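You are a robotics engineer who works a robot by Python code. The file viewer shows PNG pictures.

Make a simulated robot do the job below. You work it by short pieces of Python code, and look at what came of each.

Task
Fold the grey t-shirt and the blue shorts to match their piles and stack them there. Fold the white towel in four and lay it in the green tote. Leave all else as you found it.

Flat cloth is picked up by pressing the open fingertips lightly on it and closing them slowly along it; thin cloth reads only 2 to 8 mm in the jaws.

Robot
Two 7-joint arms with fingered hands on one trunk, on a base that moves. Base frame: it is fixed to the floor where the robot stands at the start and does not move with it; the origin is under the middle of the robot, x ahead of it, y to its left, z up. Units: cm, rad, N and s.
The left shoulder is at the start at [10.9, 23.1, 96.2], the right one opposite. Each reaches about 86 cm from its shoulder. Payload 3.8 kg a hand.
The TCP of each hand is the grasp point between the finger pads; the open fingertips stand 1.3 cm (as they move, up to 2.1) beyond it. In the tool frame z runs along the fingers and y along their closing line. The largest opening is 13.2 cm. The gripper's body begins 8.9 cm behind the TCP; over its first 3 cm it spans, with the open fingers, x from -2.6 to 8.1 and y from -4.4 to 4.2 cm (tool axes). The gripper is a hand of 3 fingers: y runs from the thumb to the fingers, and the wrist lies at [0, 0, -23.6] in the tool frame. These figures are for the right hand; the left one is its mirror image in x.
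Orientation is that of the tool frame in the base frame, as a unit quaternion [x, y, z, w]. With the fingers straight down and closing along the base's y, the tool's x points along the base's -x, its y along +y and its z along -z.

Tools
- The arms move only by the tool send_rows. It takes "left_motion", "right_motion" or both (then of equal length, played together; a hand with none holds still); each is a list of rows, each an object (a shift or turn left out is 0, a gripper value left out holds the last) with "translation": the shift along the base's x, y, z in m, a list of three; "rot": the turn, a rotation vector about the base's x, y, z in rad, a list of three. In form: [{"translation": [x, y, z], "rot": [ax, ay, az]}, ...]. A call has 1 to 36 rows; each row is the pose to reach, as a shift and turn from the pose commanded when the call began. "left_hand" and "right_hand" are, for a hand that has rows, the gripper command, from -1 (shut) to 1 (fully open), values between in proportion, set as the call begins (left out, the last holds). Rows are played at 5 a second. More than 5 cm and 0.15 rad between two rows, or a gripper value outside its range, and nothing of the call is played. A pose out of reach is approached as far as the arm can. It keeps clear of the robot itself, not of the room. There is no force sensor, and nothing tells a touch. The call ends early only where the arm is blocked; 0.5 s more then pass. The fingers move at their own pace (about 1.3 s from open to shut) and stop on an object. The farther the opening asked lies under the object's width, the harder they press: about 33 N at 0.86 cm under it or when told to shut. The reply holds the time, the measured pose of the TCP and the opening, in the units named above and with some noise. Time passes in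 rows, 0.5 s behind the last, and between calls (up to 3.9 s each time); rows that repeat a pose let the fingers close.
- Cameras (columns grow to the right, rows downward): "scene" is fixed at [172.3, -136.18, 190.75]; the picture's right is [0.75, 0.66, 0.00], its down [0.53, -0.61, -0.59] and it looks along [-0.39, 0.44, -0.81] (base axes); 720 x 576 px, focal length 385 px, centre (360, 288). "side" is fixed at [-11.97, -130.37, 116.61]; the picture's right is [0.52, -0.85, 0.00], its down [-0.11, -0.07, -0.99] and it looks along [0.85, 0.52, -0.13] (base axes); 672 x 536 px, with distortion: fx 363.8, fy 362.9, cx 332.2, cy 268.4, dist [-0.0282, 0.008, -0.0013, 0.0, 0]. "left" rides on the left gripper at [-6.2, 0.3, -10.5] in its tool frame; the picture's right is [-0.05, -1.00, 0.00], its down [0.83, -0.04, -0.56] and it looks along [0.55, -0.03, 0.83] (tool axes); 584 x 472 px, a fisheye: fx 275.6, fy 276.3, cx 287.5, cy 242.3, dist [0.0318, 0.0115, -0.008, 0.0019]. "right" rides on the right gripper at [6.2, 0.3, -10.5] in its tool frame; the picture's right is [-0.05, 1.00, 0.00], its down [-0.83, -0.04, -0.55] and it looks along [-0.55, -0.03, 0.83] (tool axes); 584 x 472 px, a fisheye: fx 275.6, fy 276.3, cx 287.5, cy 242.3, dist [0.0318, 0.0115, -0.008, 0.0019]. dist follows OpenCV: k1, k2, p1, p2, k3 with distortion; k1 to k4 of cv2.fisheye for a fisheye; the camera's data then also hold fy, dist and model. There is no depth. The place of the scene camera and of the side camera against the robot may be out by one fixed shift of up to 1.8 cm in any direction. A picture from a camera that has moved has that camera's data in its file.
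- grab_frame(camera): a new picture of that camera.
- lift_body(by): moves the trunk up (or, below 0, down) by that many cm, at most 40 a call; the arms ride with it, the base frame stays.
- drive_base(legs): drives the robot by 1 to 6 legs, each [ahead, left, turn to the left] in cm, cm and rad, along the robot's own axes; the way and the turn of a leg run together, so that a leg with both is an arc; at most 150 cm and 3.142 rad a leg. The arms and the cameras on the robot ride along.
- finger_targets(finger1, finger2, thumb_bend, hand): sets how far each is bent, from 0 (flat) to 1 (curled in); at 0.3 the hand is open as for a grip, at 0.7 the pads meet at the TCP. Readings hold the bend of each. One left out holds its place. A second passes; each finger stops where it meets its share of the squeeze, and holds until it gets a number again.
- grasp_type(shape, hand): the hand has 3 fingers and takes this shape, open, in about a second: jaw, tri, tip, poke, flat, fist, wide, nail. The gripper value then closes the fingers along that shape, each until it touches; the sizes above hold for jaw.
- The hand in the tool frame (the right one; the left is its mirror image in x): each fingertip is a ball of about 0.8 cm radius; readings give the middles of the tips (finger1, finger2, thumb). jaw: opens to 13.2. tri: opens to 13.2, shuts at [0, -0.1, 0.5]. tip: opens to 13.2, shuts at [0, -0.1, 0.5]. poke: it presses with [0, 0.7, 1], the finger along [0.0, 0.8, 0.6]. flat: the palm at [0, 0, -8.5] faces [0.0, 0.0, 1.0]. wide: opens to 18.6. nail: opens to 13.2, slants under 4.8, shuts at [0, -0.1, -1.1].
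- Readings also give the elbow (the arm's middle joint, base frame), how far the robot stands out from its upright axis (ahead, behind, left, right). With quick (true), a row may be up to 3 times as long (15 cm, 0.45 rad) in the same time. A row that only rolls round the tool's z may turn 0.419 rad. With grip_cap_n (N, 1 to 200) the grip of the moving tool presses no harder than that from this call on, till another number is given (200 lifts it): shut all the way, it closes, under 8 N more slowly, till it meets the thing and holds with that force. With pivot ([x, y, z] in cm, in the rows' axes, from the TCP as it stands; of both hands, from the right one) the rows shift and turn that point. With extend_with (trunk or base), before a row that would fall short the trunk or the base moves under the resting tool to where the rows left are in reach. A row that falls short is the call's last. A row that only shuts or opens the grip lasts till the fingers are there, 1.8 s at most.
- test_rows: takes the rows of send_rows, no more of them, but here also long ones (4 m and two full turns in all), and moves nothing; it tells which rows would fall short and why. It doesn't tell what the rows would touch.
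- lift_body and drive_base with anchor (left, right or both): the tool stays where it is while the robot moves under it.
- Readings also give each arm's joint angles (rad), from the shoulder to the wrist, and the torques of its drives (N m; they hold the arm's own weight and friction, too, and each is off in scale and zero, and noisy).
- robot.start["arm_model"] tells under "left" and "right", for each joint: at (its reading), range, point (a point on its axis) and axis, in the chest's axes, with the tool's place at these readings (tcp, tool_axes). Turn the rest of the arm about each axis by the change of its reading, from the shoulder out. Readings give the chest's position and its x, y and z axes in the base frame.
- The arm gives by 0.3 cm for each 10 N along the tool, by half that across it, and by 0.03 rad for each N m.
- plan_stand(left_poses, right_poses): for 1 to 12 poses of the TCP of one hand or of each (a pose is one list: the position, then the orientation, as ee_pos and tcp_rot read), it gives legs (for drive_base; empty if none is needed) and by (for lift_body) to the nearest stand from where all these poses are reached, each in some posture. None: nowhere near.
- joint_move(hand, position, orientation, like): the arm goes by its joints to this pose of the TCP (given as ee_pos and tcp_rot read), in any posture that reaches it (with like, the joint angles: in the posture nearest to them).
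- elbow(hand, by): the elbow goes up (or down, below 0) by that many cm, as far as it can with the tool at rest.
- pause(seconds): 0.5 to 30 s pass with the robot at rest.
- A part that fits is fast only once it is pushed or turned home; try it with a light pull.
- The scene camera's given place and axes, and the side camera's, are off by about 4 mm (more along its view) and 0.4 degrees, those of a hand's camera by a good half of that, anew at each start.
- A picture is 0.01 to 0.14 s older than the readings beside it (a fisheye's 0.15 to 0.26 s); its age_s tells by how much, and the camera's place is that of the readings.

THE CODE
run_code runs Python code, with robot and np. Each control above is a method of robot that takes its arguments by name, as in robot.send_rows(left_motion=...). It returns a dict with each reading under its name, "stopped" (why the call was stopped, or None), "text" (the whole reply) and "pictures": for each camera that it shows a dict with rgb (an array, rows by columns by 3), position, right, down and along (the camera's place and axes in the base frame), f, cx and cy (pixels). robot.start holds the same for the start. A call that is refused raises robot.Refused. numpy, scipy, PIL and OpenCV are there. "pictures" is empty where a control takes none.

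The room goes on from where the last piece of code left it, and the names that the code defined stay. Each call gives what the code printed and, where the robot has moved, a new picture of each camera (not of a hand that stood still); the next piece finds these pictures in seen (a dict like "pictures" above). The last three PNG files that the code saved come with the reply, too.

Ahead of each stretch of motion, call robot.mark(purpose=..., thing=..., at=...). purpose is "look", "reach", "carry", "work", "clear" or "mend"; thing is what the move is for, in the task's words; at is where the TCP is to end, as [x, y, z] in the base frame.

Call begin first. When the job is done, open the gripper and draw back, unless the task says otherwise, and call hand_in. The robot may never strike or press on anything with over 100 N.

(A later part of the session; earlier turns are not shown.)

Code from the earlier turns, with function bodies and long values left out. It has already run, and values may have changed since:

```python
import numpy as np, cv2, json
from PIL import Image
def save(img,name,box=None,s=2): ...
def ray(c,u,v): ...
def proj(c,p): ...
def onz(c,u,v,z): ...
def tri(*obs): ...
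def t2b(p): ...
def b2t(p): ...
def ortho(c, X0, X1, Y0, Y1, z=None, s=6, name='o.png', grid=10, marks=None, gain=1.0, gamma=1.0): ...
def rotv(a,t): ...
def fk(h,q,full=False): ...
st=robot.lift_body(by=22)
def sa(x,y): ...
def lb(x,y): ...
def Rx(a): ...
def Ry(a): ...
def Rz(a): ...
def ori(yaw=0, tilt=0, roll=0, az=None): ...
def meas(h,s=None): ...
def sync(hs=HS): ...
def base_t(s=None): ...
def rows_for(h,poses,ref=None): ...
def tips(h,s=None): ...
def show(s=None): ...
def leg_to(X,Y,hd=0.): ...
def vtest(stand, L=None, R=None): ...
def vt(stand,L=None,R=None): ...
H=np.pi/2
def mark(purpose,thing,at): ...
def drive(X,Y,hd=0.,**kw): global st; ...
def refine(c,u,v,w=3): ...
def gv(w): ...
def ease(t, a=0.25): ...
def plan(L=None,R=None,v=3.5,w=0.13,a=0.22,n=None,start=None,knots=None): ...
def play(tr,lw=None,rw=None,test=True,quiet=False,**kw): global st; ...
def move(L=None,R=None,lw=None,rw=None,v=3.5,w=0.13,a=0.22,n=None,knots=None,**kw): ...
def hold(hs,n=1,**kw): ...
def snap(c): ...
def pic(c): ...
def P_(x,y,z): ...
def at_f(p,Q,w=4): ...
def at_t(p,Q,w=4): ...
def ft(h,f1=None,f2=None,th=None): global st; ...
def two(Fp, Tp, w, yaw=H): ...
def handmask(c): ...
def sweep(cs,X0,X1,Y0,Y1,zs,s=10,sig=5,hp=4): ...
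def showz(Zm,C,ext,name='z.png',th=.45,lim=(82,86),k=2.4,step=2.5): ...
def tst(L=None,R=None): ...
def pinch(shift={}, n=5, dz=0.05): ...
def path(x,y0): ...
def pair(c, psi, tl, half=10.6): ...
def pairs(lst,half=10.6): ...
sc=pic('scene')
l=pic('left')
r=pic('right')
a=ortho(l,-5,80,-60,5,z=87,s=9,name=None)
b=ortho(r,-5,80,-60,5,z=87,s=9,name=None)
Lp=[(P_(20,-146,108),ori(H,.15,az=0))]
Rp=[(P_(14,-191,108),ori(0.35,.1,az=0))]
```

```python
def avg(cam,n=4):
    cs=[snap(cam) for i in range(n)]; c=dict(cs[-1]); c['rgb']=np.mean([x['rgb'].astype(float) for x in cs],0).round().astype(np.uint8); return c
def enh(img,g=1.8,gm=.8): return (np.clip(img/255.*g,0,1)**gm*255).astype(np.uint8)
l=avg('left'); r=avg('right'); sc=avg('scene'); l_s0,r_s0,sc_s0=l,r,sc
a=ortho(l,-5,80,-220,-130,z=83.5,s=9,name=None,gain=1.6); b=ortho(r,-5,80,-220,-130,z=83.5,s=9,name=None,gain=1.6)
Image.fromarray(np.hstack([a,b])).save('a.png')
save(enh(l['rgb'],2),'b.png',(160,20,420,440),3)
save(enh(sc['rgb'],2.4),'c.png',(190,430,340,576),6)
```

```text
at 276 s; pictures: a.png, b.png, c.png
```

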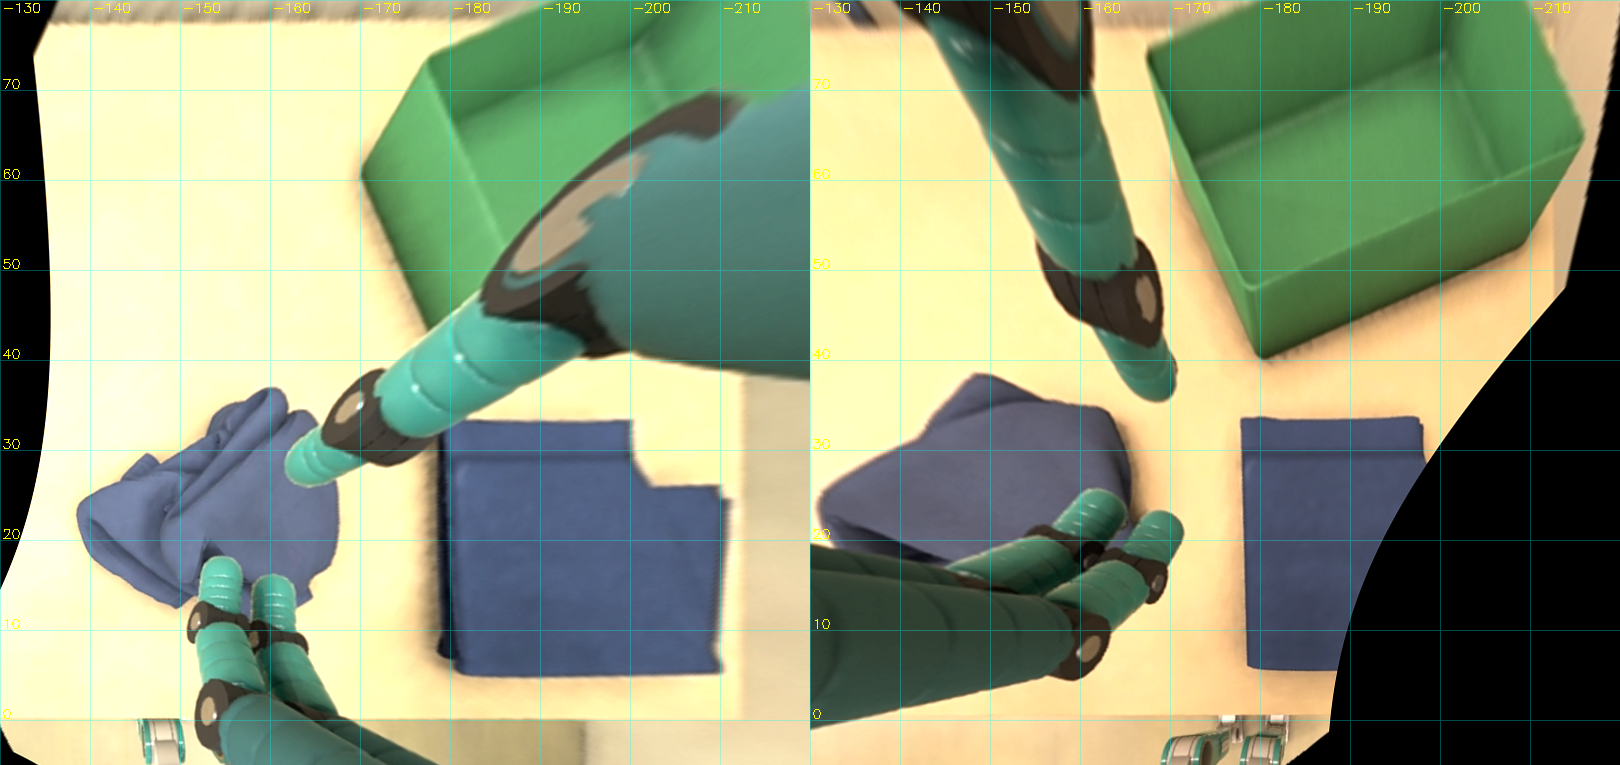

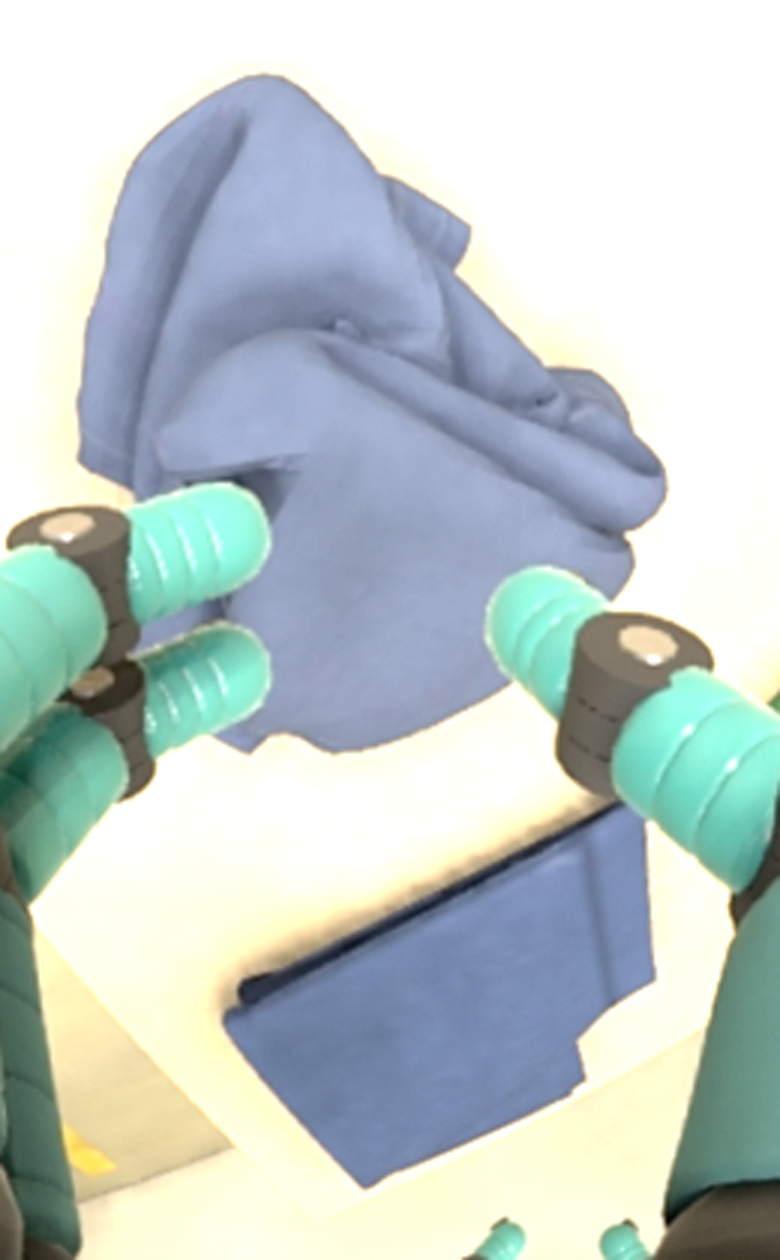

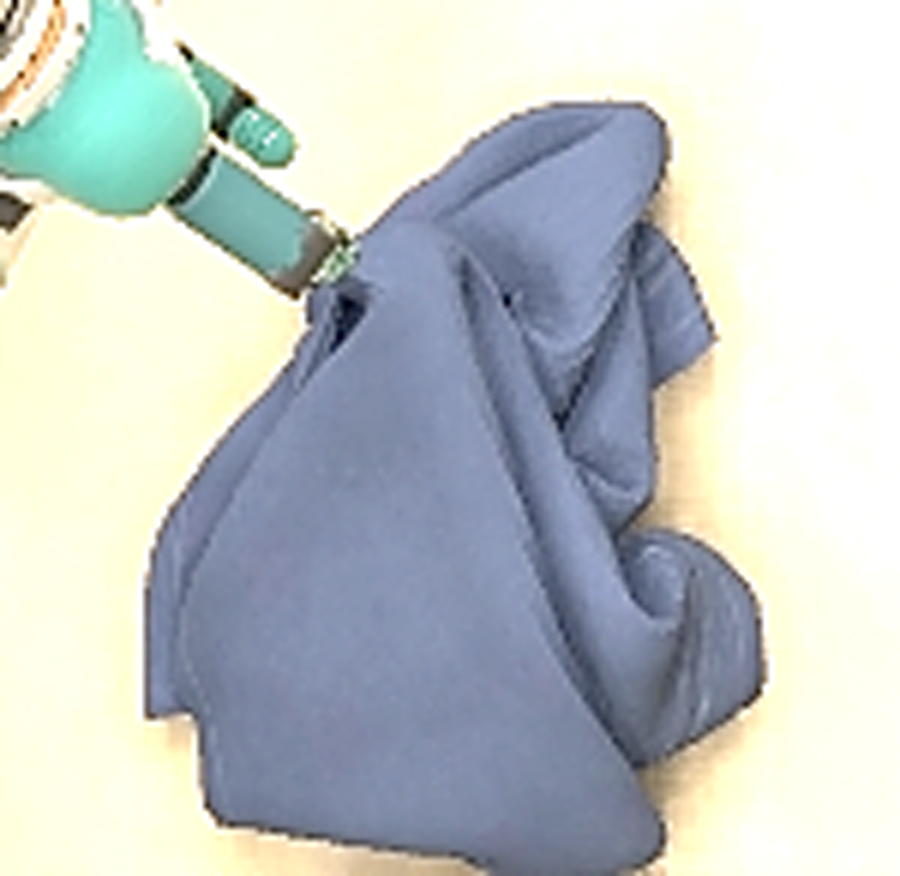

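```python
l=avg('left',8); r=avg('right',8)
save(enh(l['rgb'],2.6,.7),'a.png',(225,275,390,425),7)
save(enh(r['rgb'],2.6,.7),'b.png',(160,0,470,170),4)
sd=avg('side',8); save(enh(sd['rgb'],2.6,.7),'c.png',(530,265,672,330),9)
print(b2t(tri((l,236,357),(r,452,100))[0]), b2t(tri((l,374,289),(r,232,162))[0]),b2t(tri((l,378,346),(r,168,30))[0]))
```

```text
[   6.3  -178.92   84.98] [  32.22 -178.2    85.31] [  32.24 -196.52   85.31]
at 276 s; pictures: a.png, b.png, c.png
```

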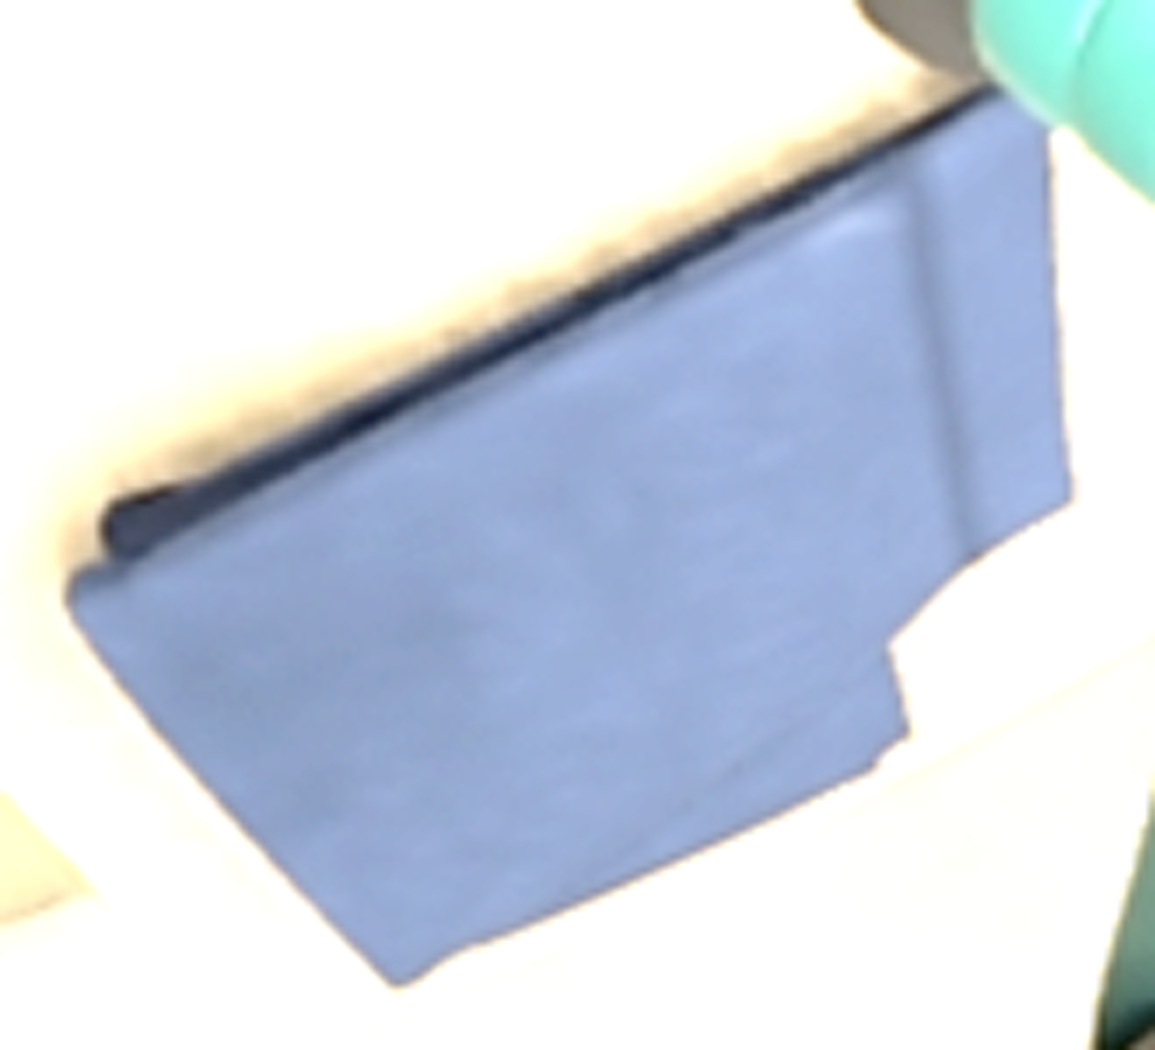

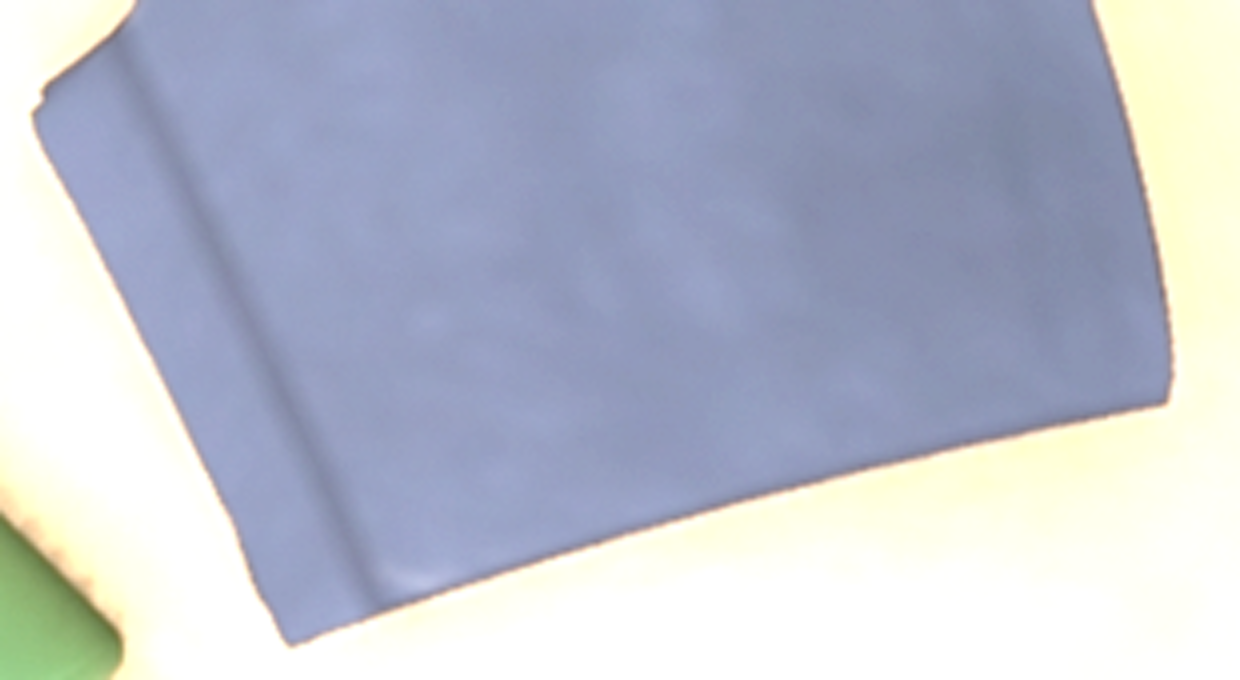

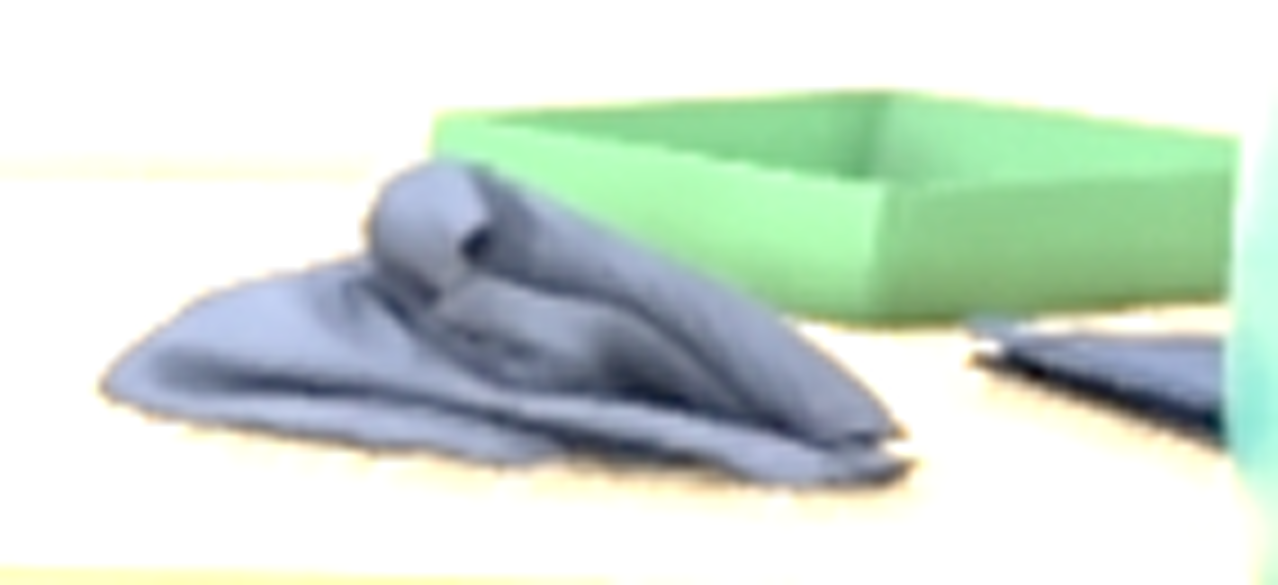

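```python
sc=avg('scene',12)
def stretch(img,lo=None,hi=None,gm=.9):
    g=img.astype(float); m=(g[...,2]>g[...,0]); v=g.mean(-1)
    lo=np.percentile(v[m],1) if lo is None else lo; hi=np.percentile(v[m],99.5) if hi is None else hi
    o=np.clip((v-lo)/(hi-lo),0,1)**gm*235
    out=np.stack([o,o,o],-1); out[~m]=g[~m]*.7
    return out.astype(np.uint8)
def gridon(img,X0,X1,Y0,Y1,s,grid=5):
    img=img.copy(); ov=img.copy()
    for x in np.arange(np.ceil(X0/grid)*grid,X1+.1,grid):
        r_=int(round((X1-x)*s)); cv2.line(ov,(0,r_),(img.shape[1],r_),(0,255,255),1)
    for y in np.arange(np.ceil(Y0/grid)*grid,Y1+.1,grid):
        c_=int(round((Y1-y)*s)); cv2.line(ov,(c_,0),(c_,img.shape[0]),(0,255,255),1)
    img=cv2.addWeighted(ov,0.2,img,0.8,0)
    for x in np.arange(np.ceil(X0/grid)*grid,X1+.1,grid):
        cv2.putText(img,'%d'%x,(2,int(round((X1-x)*s))-2),0,0.45,(255,255,0),1)
    for y in np.arange(np.ceil(Y0/grid)*grid,Y1+.1,grid):
        cv2.putText(img,'%d'%y,(int(round((Y1-y)*s))+2,12),0,0.45,(255,255,0),1)
    return img
def orb(c,X0,X1,Y0,Y1,z,s,name=None,grid=5):
    im=gridon(stretch(ortho(c,X0,X1,Y0,Y1,z=z,s=s,name=None,grid=0)),X0,X1,Y0,Y1,s,grid)
    if name: Image.fromarray(im).save(name)
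    return im
orb(sc,5,42,-172,-134,84,26,'a.png'); orb(l,5,42,-172,-134,84,26,'b.png'); orb(r,5,42,-172,-134,84,26,'c.png')
print(b2t(sc['position']),b2t(l['position']),b2t(r['position']))
```

```text
[  46.98 -158.26  190.75] [  15.44 -142.99  114.46] [  11.02 -184.84  113.21]
at 276 s; pictures: a.png, b.png, c.png
```

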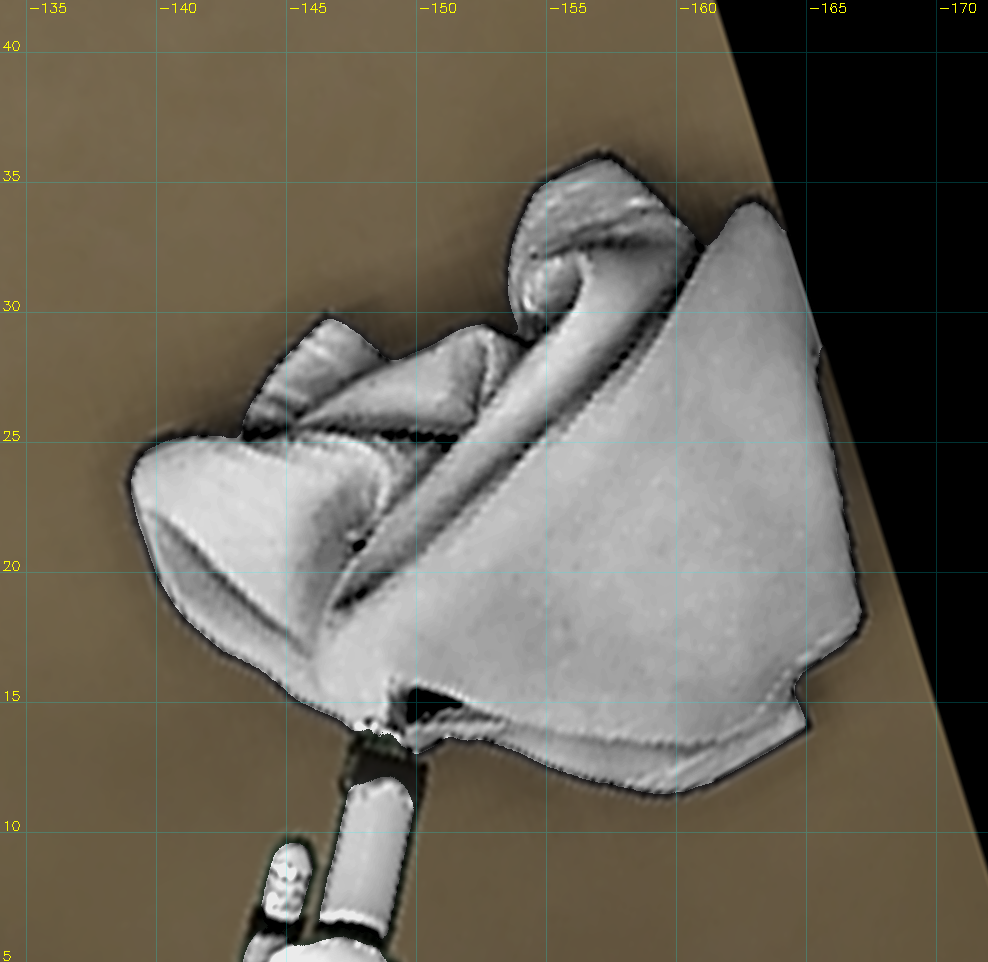

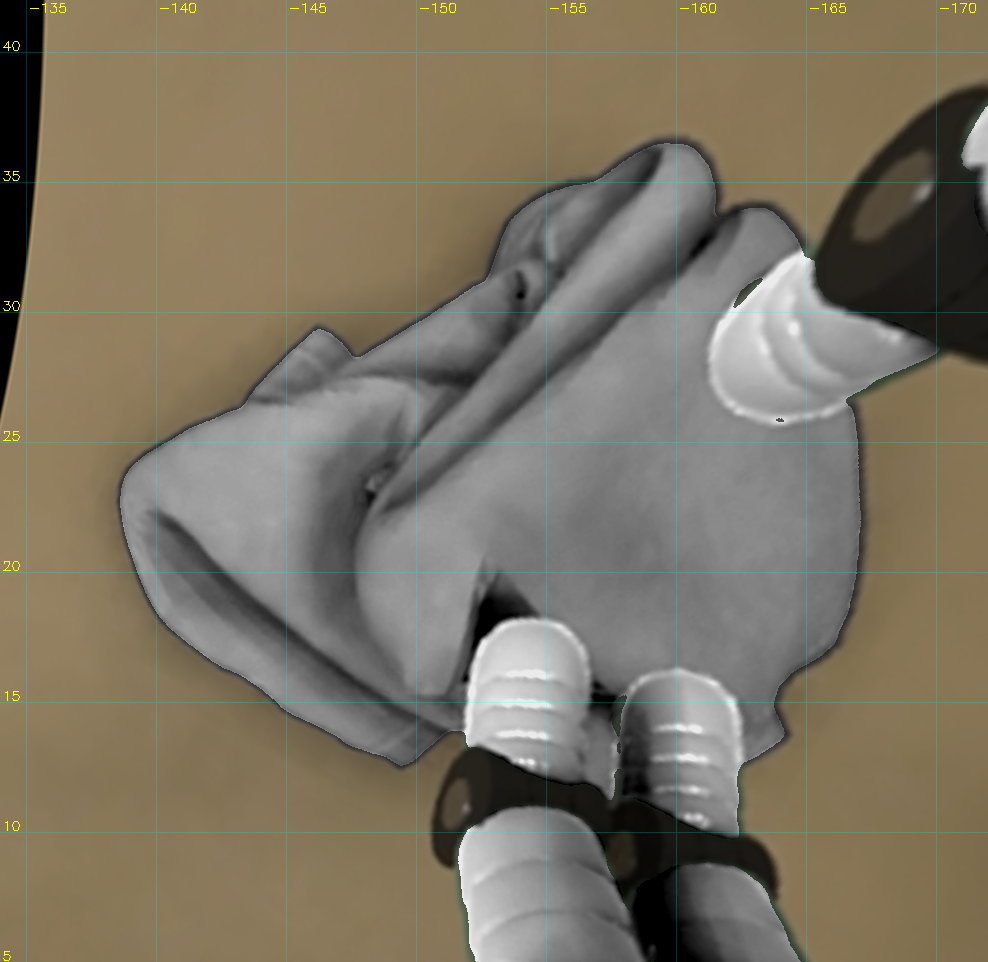

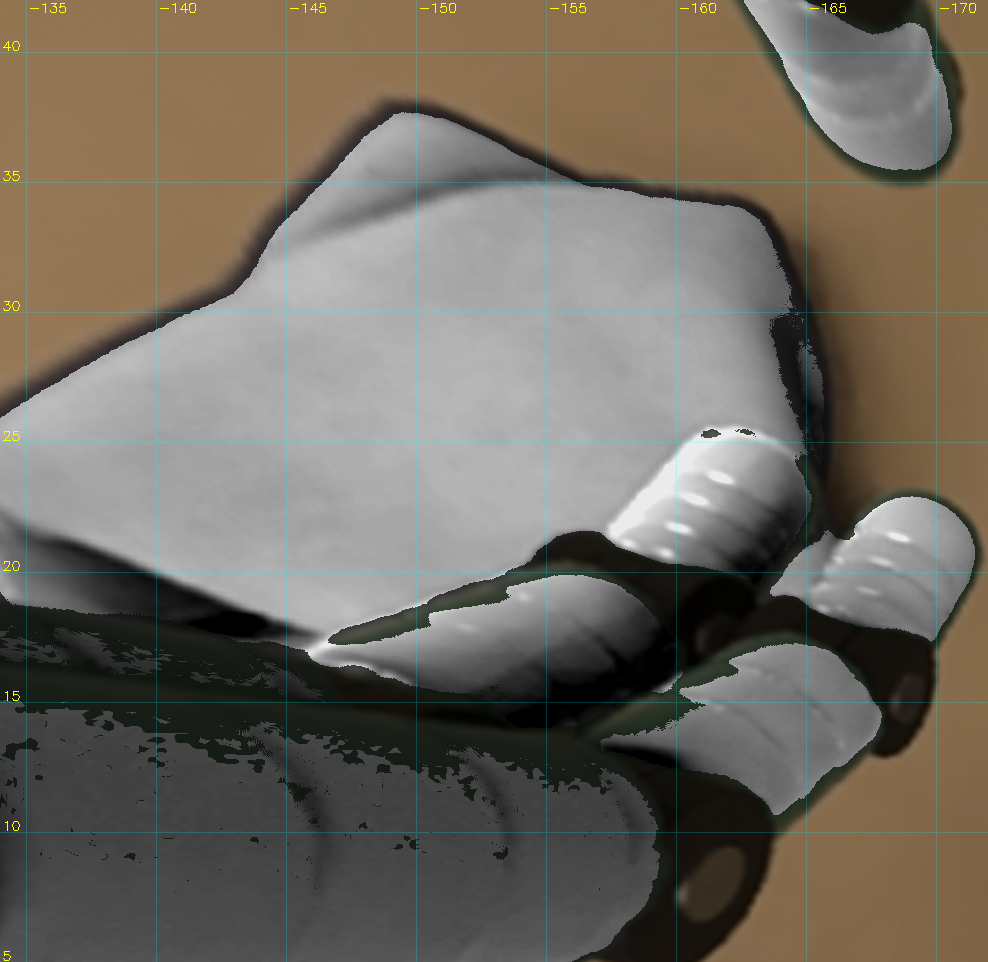

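```python
Lp=[(P_(33,-148,101),ori(0.45,.05,az=0))]
Rp=[(P_(17,-205,97),ori(H-.1,.12,az=H))]
print(vt((-22,-164,0),Lp,Rp))
mark('reach','blue shorts',(33,-148,101))
drive(-22,-164,0)
print(tst(Lp,Rp))
mark('look','pile of shorts',(17,-205,97))
move(Lp,Rp,lw=13,rw=13)
l=avg('left',6); r=avg('right',6); l_s1,r_s1=l,r
orb(l,5,42,-172,-134,84,26,'a.png')
save(enh(r['rgb'],2.2,.8),'b.png',(40,0,560,420),2.5)
save(stretch(l['rgb']),'c.png',(120,20,460,360),3.5)
```

```text
every row is in reach
t 277.9 stopped None base [ -22.16 -164.12   -0.01] chest z 116.35
  left p [  25.89 -148.58  104.06] err [0. 0. 0.] rerr 0.000 w 3.34 tipz [102.98 102.69 104.46] 
     q [ 2.49  1.1  -2.15  2.04 -1.39  0.94  0.96] tau [12.03  1.    4.92 -3.29 -0.34 -0.15 -0.1 ] elb [   2.67 -125.89  139.1 ]
  right p [  25.49 -178.68  104.06] err [0. 0. 0.] rerr 0.000 w 3.21 tipz [102.72 102.94 104.54] 
     q [ 2.51  1.05 -2.15  2.04  1.76 -0.93 -1.53] tau [10.67  1.22  5.83 -1.42 -0.45  0.17  0.  ] elb [   2.68 -200.88  139.64]
every row is in reach
t 280.4 stopped None base [ -22.14 -164.12   -0.01] chest z 116.48
  left p [  33.08 -148.06  101.08] err [ 0.08 -0.06  0.08] rerr 0.006 w 12.9 tipz [100.33 100.39 100.85] 
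     q [ 2.16  0.92 -1.93  1.42 -1.07  1.24 -0.34] tau [16.68  3.97  5.81 -2.97 -0.02 -0.08 -0.11] elb [   9.46 -129.56  131.97]
  right p [  17.17 -204.95   97.  ] err [0.17 0.05 0.  ] rerr 0.003 w 12.98 tipz [96.45 96.73 96.45] 
     q [ 2.18  1.76 -2.12  1.91  1.94 -1.22 -2.65] tau [ 7.03 -1.49  7.55  0.39 -0.11  0.06  0.01] elb [  -9.88 -217.22  128.68]
at 280 s; pictures: scene, right, left, side, a.png, b.png, c.png
```

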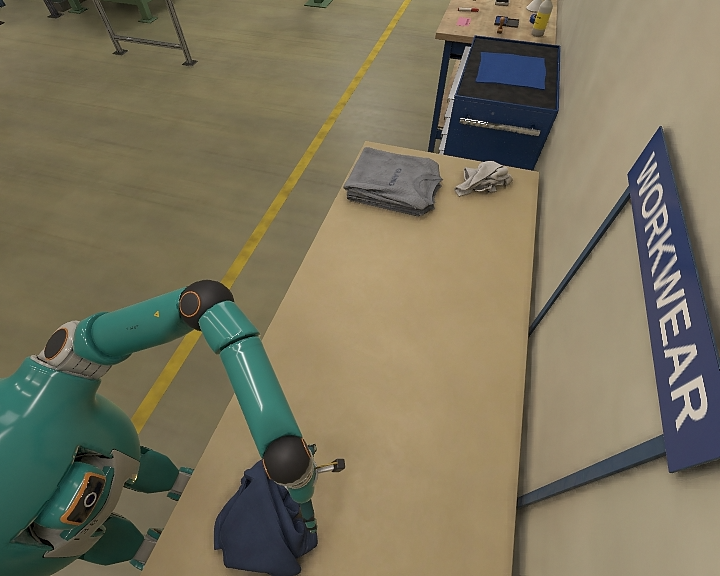

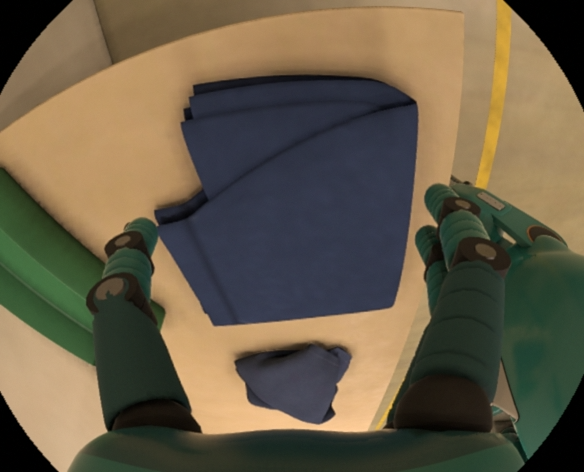

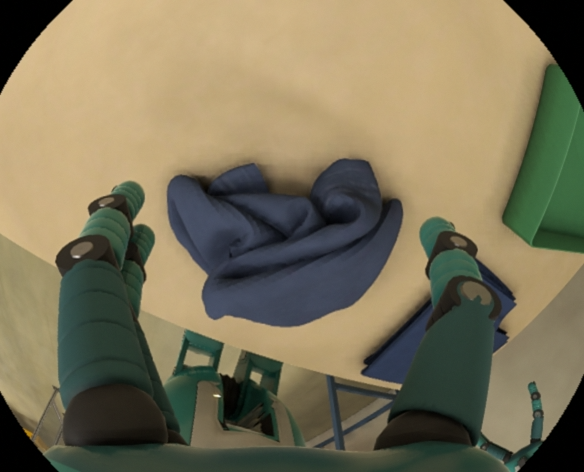

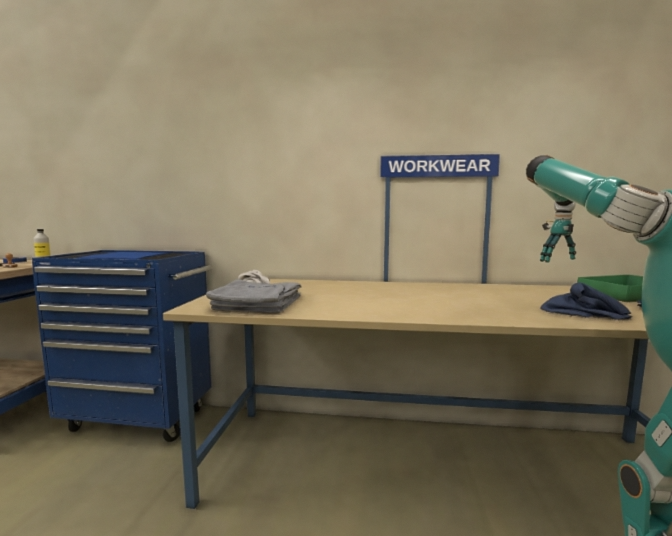

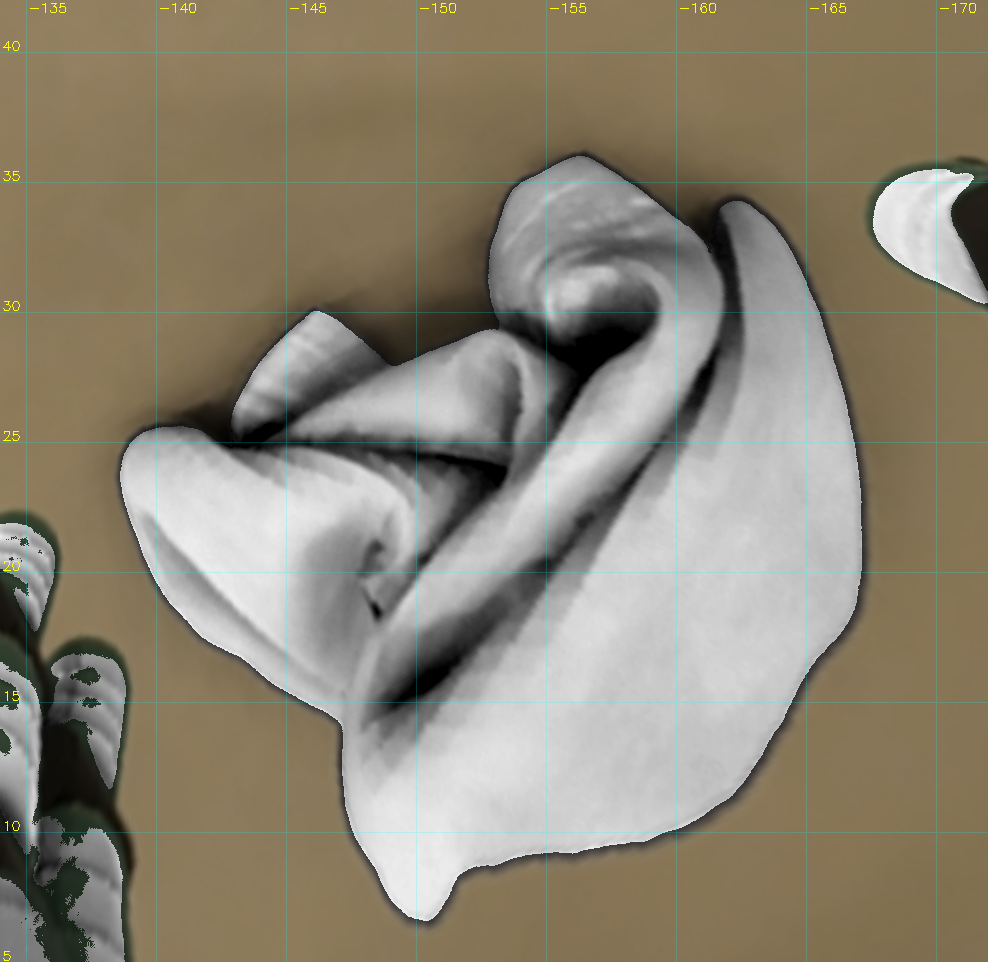

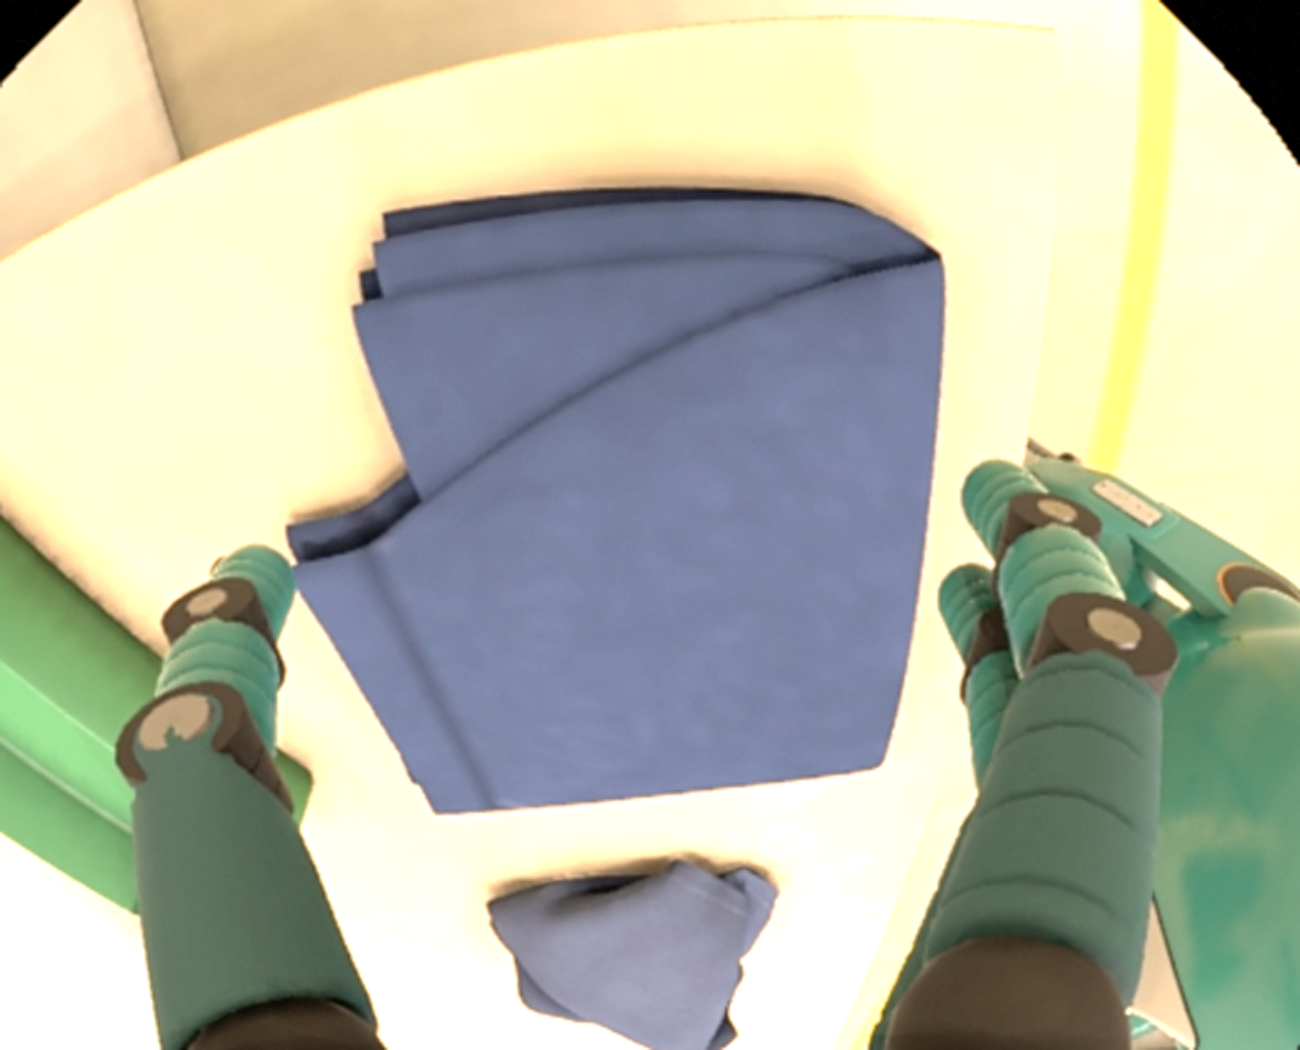

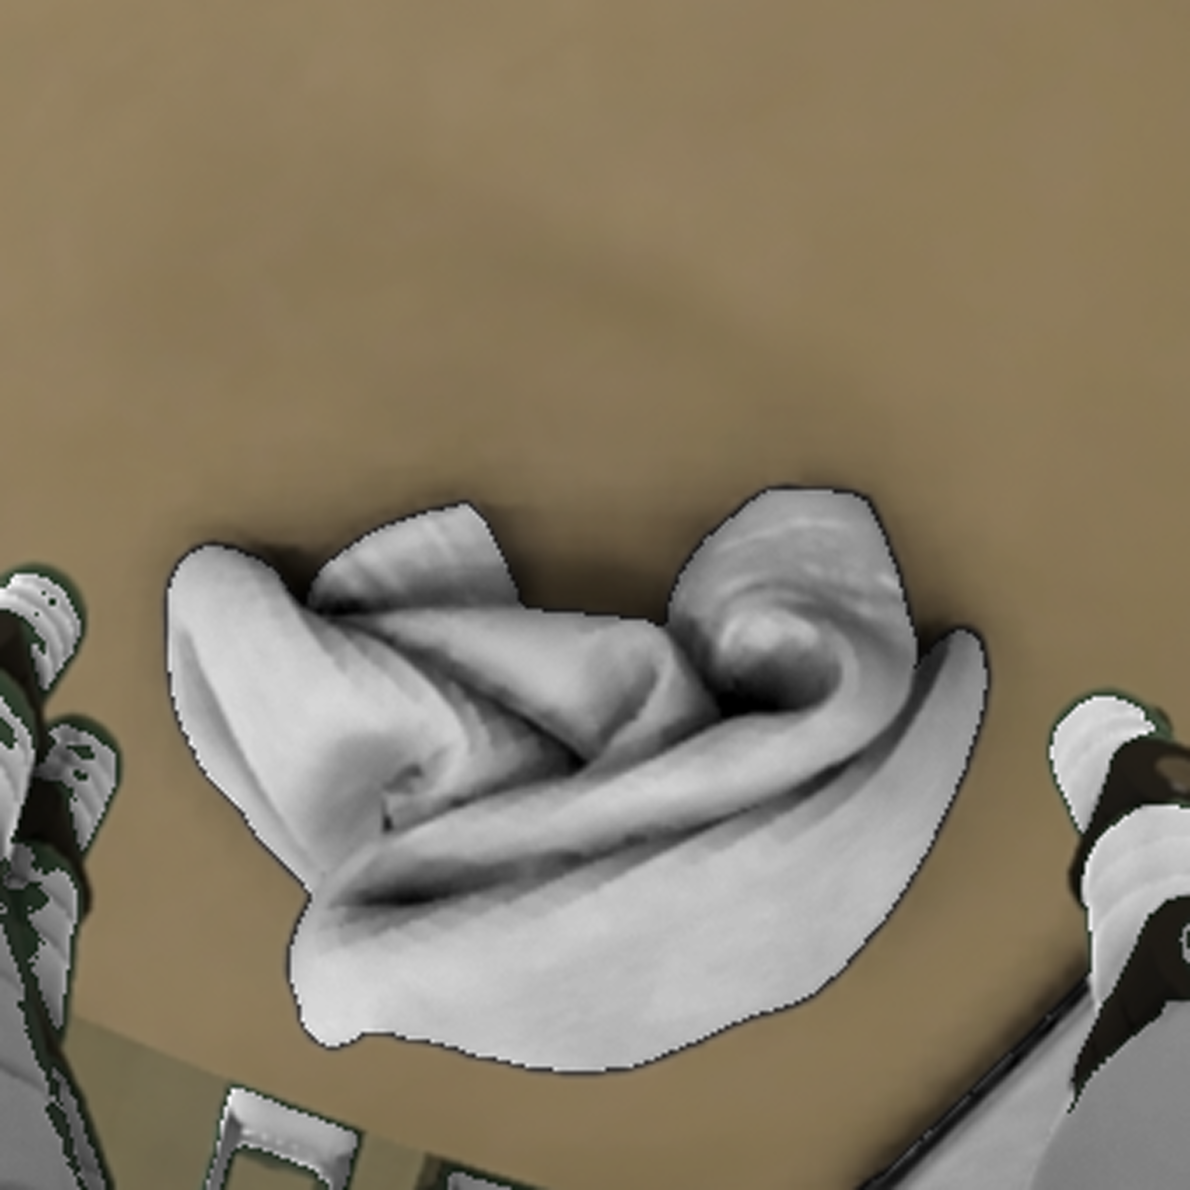

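```python
orb(r_s1,0,40,-214,-172,84.8,22,'a.png')
save(stretch(r_s1['rgb']),'b.png',(225,330,365,430),8)
for nm,a,b in [('near-left',(l_s0,236,357),(r_s1,393,306)),('near-right',(l_s0,282,415),(r_s1,417,103)),('waist-left',(l_s0,374,289),(r_s1,214,325)),('waist-right',(l_s0,378,346),(r_s1,158,226)),('hem outer',(l_s0,355,380),(r_s1,181,123))]:
    p,e=tri(a,b); print(nm,b2t(p),np.round(e,2))
for nm,a,b in [('w-left',(r_s0,232,162),(r_s1,214,325)),('near-left',(r_s0,452,100),(r_s1,393,306)),('w-right',(r_s0,168,30),(r_s1,158,226))]:
    p,e=tri(a,b); print(nm,b2t(p),np.round(e,2))
Image.fromarray(np.hstack([cv2.resize(r_s0['rgb'][20:270,0:220],None,fx=3,fy=3,interpolation=cv2.INTER_CUBIC),cv2.resize(l_s0['rgb'][130:380,364:584],None,fx=3,fy=3,interpolation=cv2.INTER_CUBIC)])).save('c.png')
```

```text
near-left [   5.89 -179.45   84.68] [0.32 0.32]
near-right [   6.05 -206.77   84.85] [0.05 0.05]
waist-left [  32.36 -178.92   84.58] [0.3 0.3]
waist-right [  32.38 -197.8    84.42] [0.33 0.33]
hem outer [  25.58 -207.72   84.49] [0.15 0.15]
w-left [  32.8  -177.92   83.95] [0.29 0.29]
near-left [   5.8  -178.89   84.42] [0.39 0.39]
w-right [  33.08 -197.17   83.55] [0.4 0.4]
at 280 s; pictures: a.png, b.png, c.png
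```

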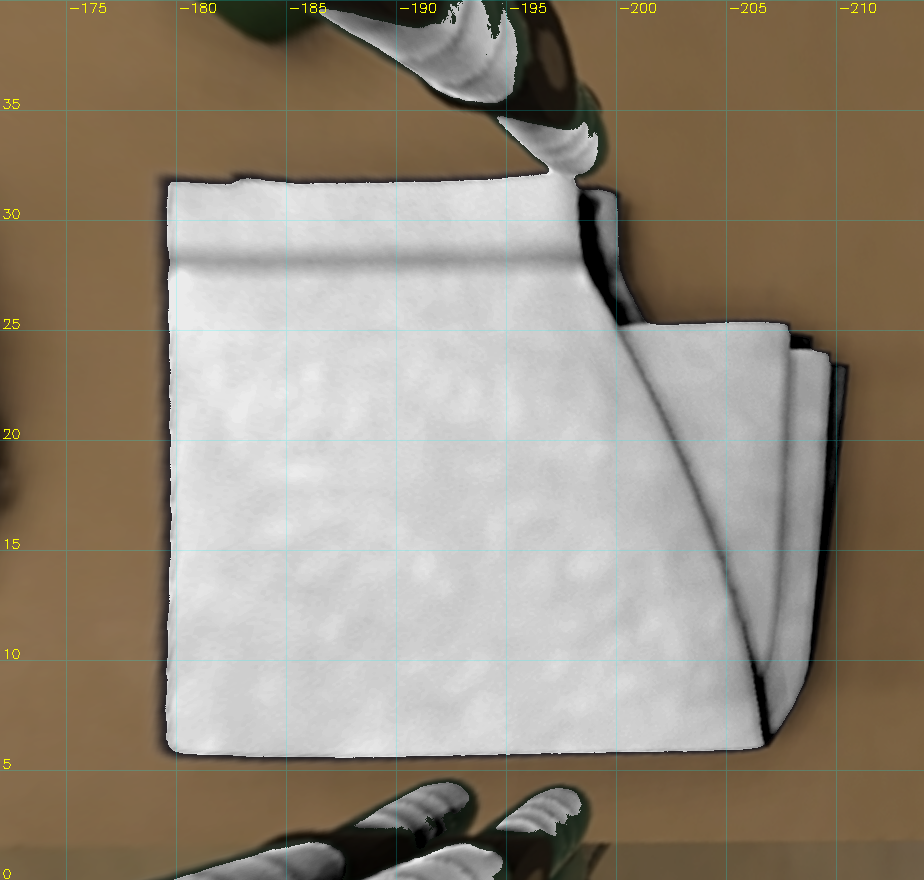

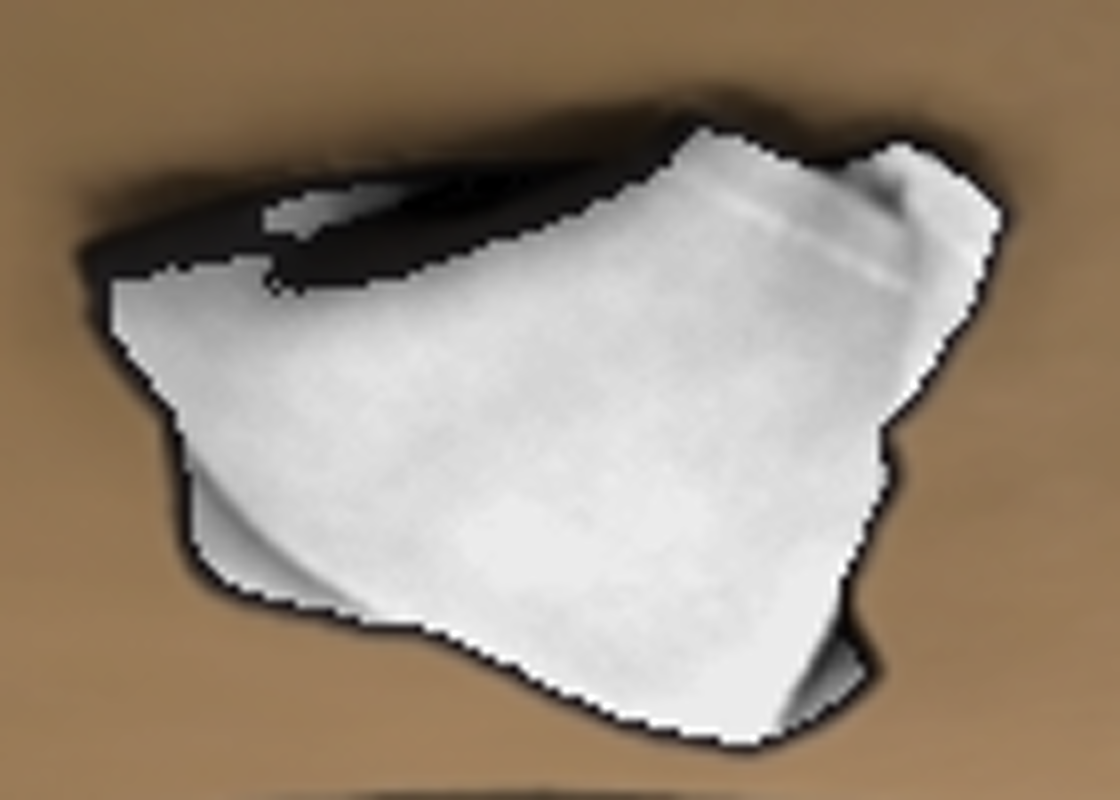

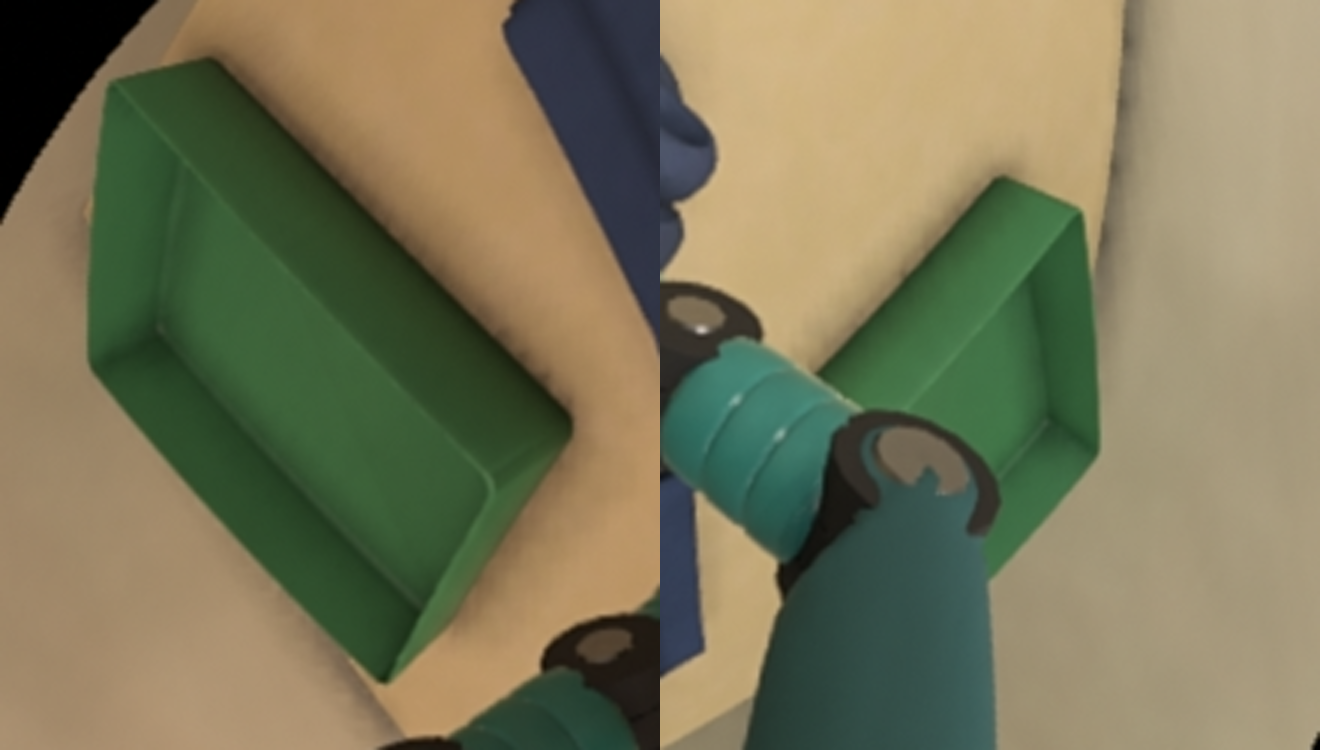

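```python
def R_(u,v): return (r_s0,u/3,20+v/3)
def L_(u,v): return (l_s0,364+(u-660)/3,130+v/3)
for nm,a,b in [('rim far-left',R_(386,684),L_(1081,211)),('rim far-right',R_(90,366),L_(1099,449)),('floor far-right',R_(160,330),L_(1047,424))]:
    p,e=tri(a,b); print(nm,b2t(p),np.round(e,2))
for z in (90,91):
    print(z,[b2t(onz(*R_(u,v),z)).round(1) for u,v in ((386,684),(90,366),(112,82),(492,484))])
print([b2t(onz(*R_(u,v),82.2)).round(1) for u,v in ((572,428),(212,58))], b2t(onz(*L_(1002,176),82.2)))
# heap points: match ortho positions at z=84 between scene and left views
def po(c,X_,Y_,z=84): u,v=proj(c,t2b((X_,Y_,z))); return (c,float(u),float(v))
def px(c,u,v,X1=42,Y1=-134,s=26,z=84): return po(c,X1-v/s,Y1-u/s,z)
for nm,obs in [('corner A',(px(sc,328,318),px(l_s0,318,328),px(l_s1,316,311))),('A root',(px(sc,243,432),px(l_s0,243,405),px(l_s1,233,425))),('B tip',(px(sc,603,152),px(l_s1,582,155))),('B left',(px(sc,540,187),px(l_s0,545,195),px(l_s1,517,187))),('C tip',(px(sc,752,200),px(l_s0,760,205),px(l_s1,737,201))),('top',(px(l_s0,430,695),px(l_s1,427,920)))]:
    p,e=tri(*obs); print(nm,b2t(p),np.round(e,2))
```

```text
rim far-left [  61.73 -170.51   89.53] [0.36 0.36]
rim far-right [  75.68 -200.62   89.36] [0.3 0.3]
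floor far-right [  73.81 -200.07   83.96] [0.38 0.38]
90 [array([  59.9, -171. ,   90. ]), array([  73.1, -200. ,   90. ]), array([  52.5, -208.9,   90. ]), array([  39.9, -180. ,   90. ])]
91 [array([  57.8, -171.6,   91. ]), array([  70.4, -199.4,   91. ]), array([  50.8, -207.8,   91. ]), array([  38.6, -180.2,   91. ])]
[array([  41.7, -179.5,   82.2]), array([  54.5, -210. ,   82.2])] [  63.45 -171.46   82.2 ]
corner A [  29.73 -146.34   83.11] [0.2  0.06 0.16]
A root [  25.91 -143.29   85.09] [0.37 0.12 0.33]
B tip [  35.93 -157.17   82.1 ] [0.03 0.03]
B left [  34.73 -154.66   83.45] [0.09 0.49 0.57]
C tip [  34.22 -162.96   83.7 ] [0.06 0.4  0.36]
top [  15.3  -148.77   91.64] [0.12 0.12]
at 280 s; pictures: none, as the robot has not moved
```

```python
QA=ori(-0.8,.3,az=-0.8-H)
Lp=[(P_(30,-143.5,90.5),QA)]
Rp=[(P_(30,-175,99),ori(H-.2,.05,az=H)),(P_(36,-162,94),ori(H-.3,.2,az=H))]
Lp=[(P_(31.5,-143,97),ori(-0.3,.15,az=-0.8-H))]+Lp
print(vt((-17,-153,0),Lp,Rp))
print(tst(Lp,Rp))
print(st['text'][-900:])
```

```text
every row is in reach
every row is in reach
left_joint torques: [16.68, 3.97, 5.81, -2.97, -0.02, -0.08, -0.11]
left_elbow: [126.4, -125.05, 131.97]
right_ee_pos: [163.85, -190.93, 97.0]
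right_tcp_rot: [0.808, -0.586, -0.053, -0.031]
right_width: 12.98
right_shape: jaw
right_bend: [0.31, 0.31, 0.3]
right_fingertips: [[1.18, 7.35, 0.5], [-1.21, 7.34, 0.51], [0.08, -7.42, 0.45]]
right_joint angles: [2.18, 1.765, -2.124, 1.909, 1.939, -1.223, -2.646]
right_joint torques: [7.03, -1.49, 7.55, 0.39, -0.11, 0.06, 0.01]
right_elbow: [144.04, -213.07, 128.68]
left joints allow a turn about the tool's z of: [2.618, -3.665]
right joints allow a turn about the tool's z of: [5.585, -0.349]
trunk travel left (down, up): [-46.0, 2.1]
robot x, y, heading: [111.41, -169.42, 0.41]
stands out: [63.0, 28.0, 42.6, 60.6]
chest position: [111.29, -169.62, 116.48]
chest axes: [[0.8933, 0.391, -0.2217], [-0.4009, 0.9161, 0.0001], [0.2031, 0.0888, 0.9751]]
at 280 s; pictures: scene, side
```

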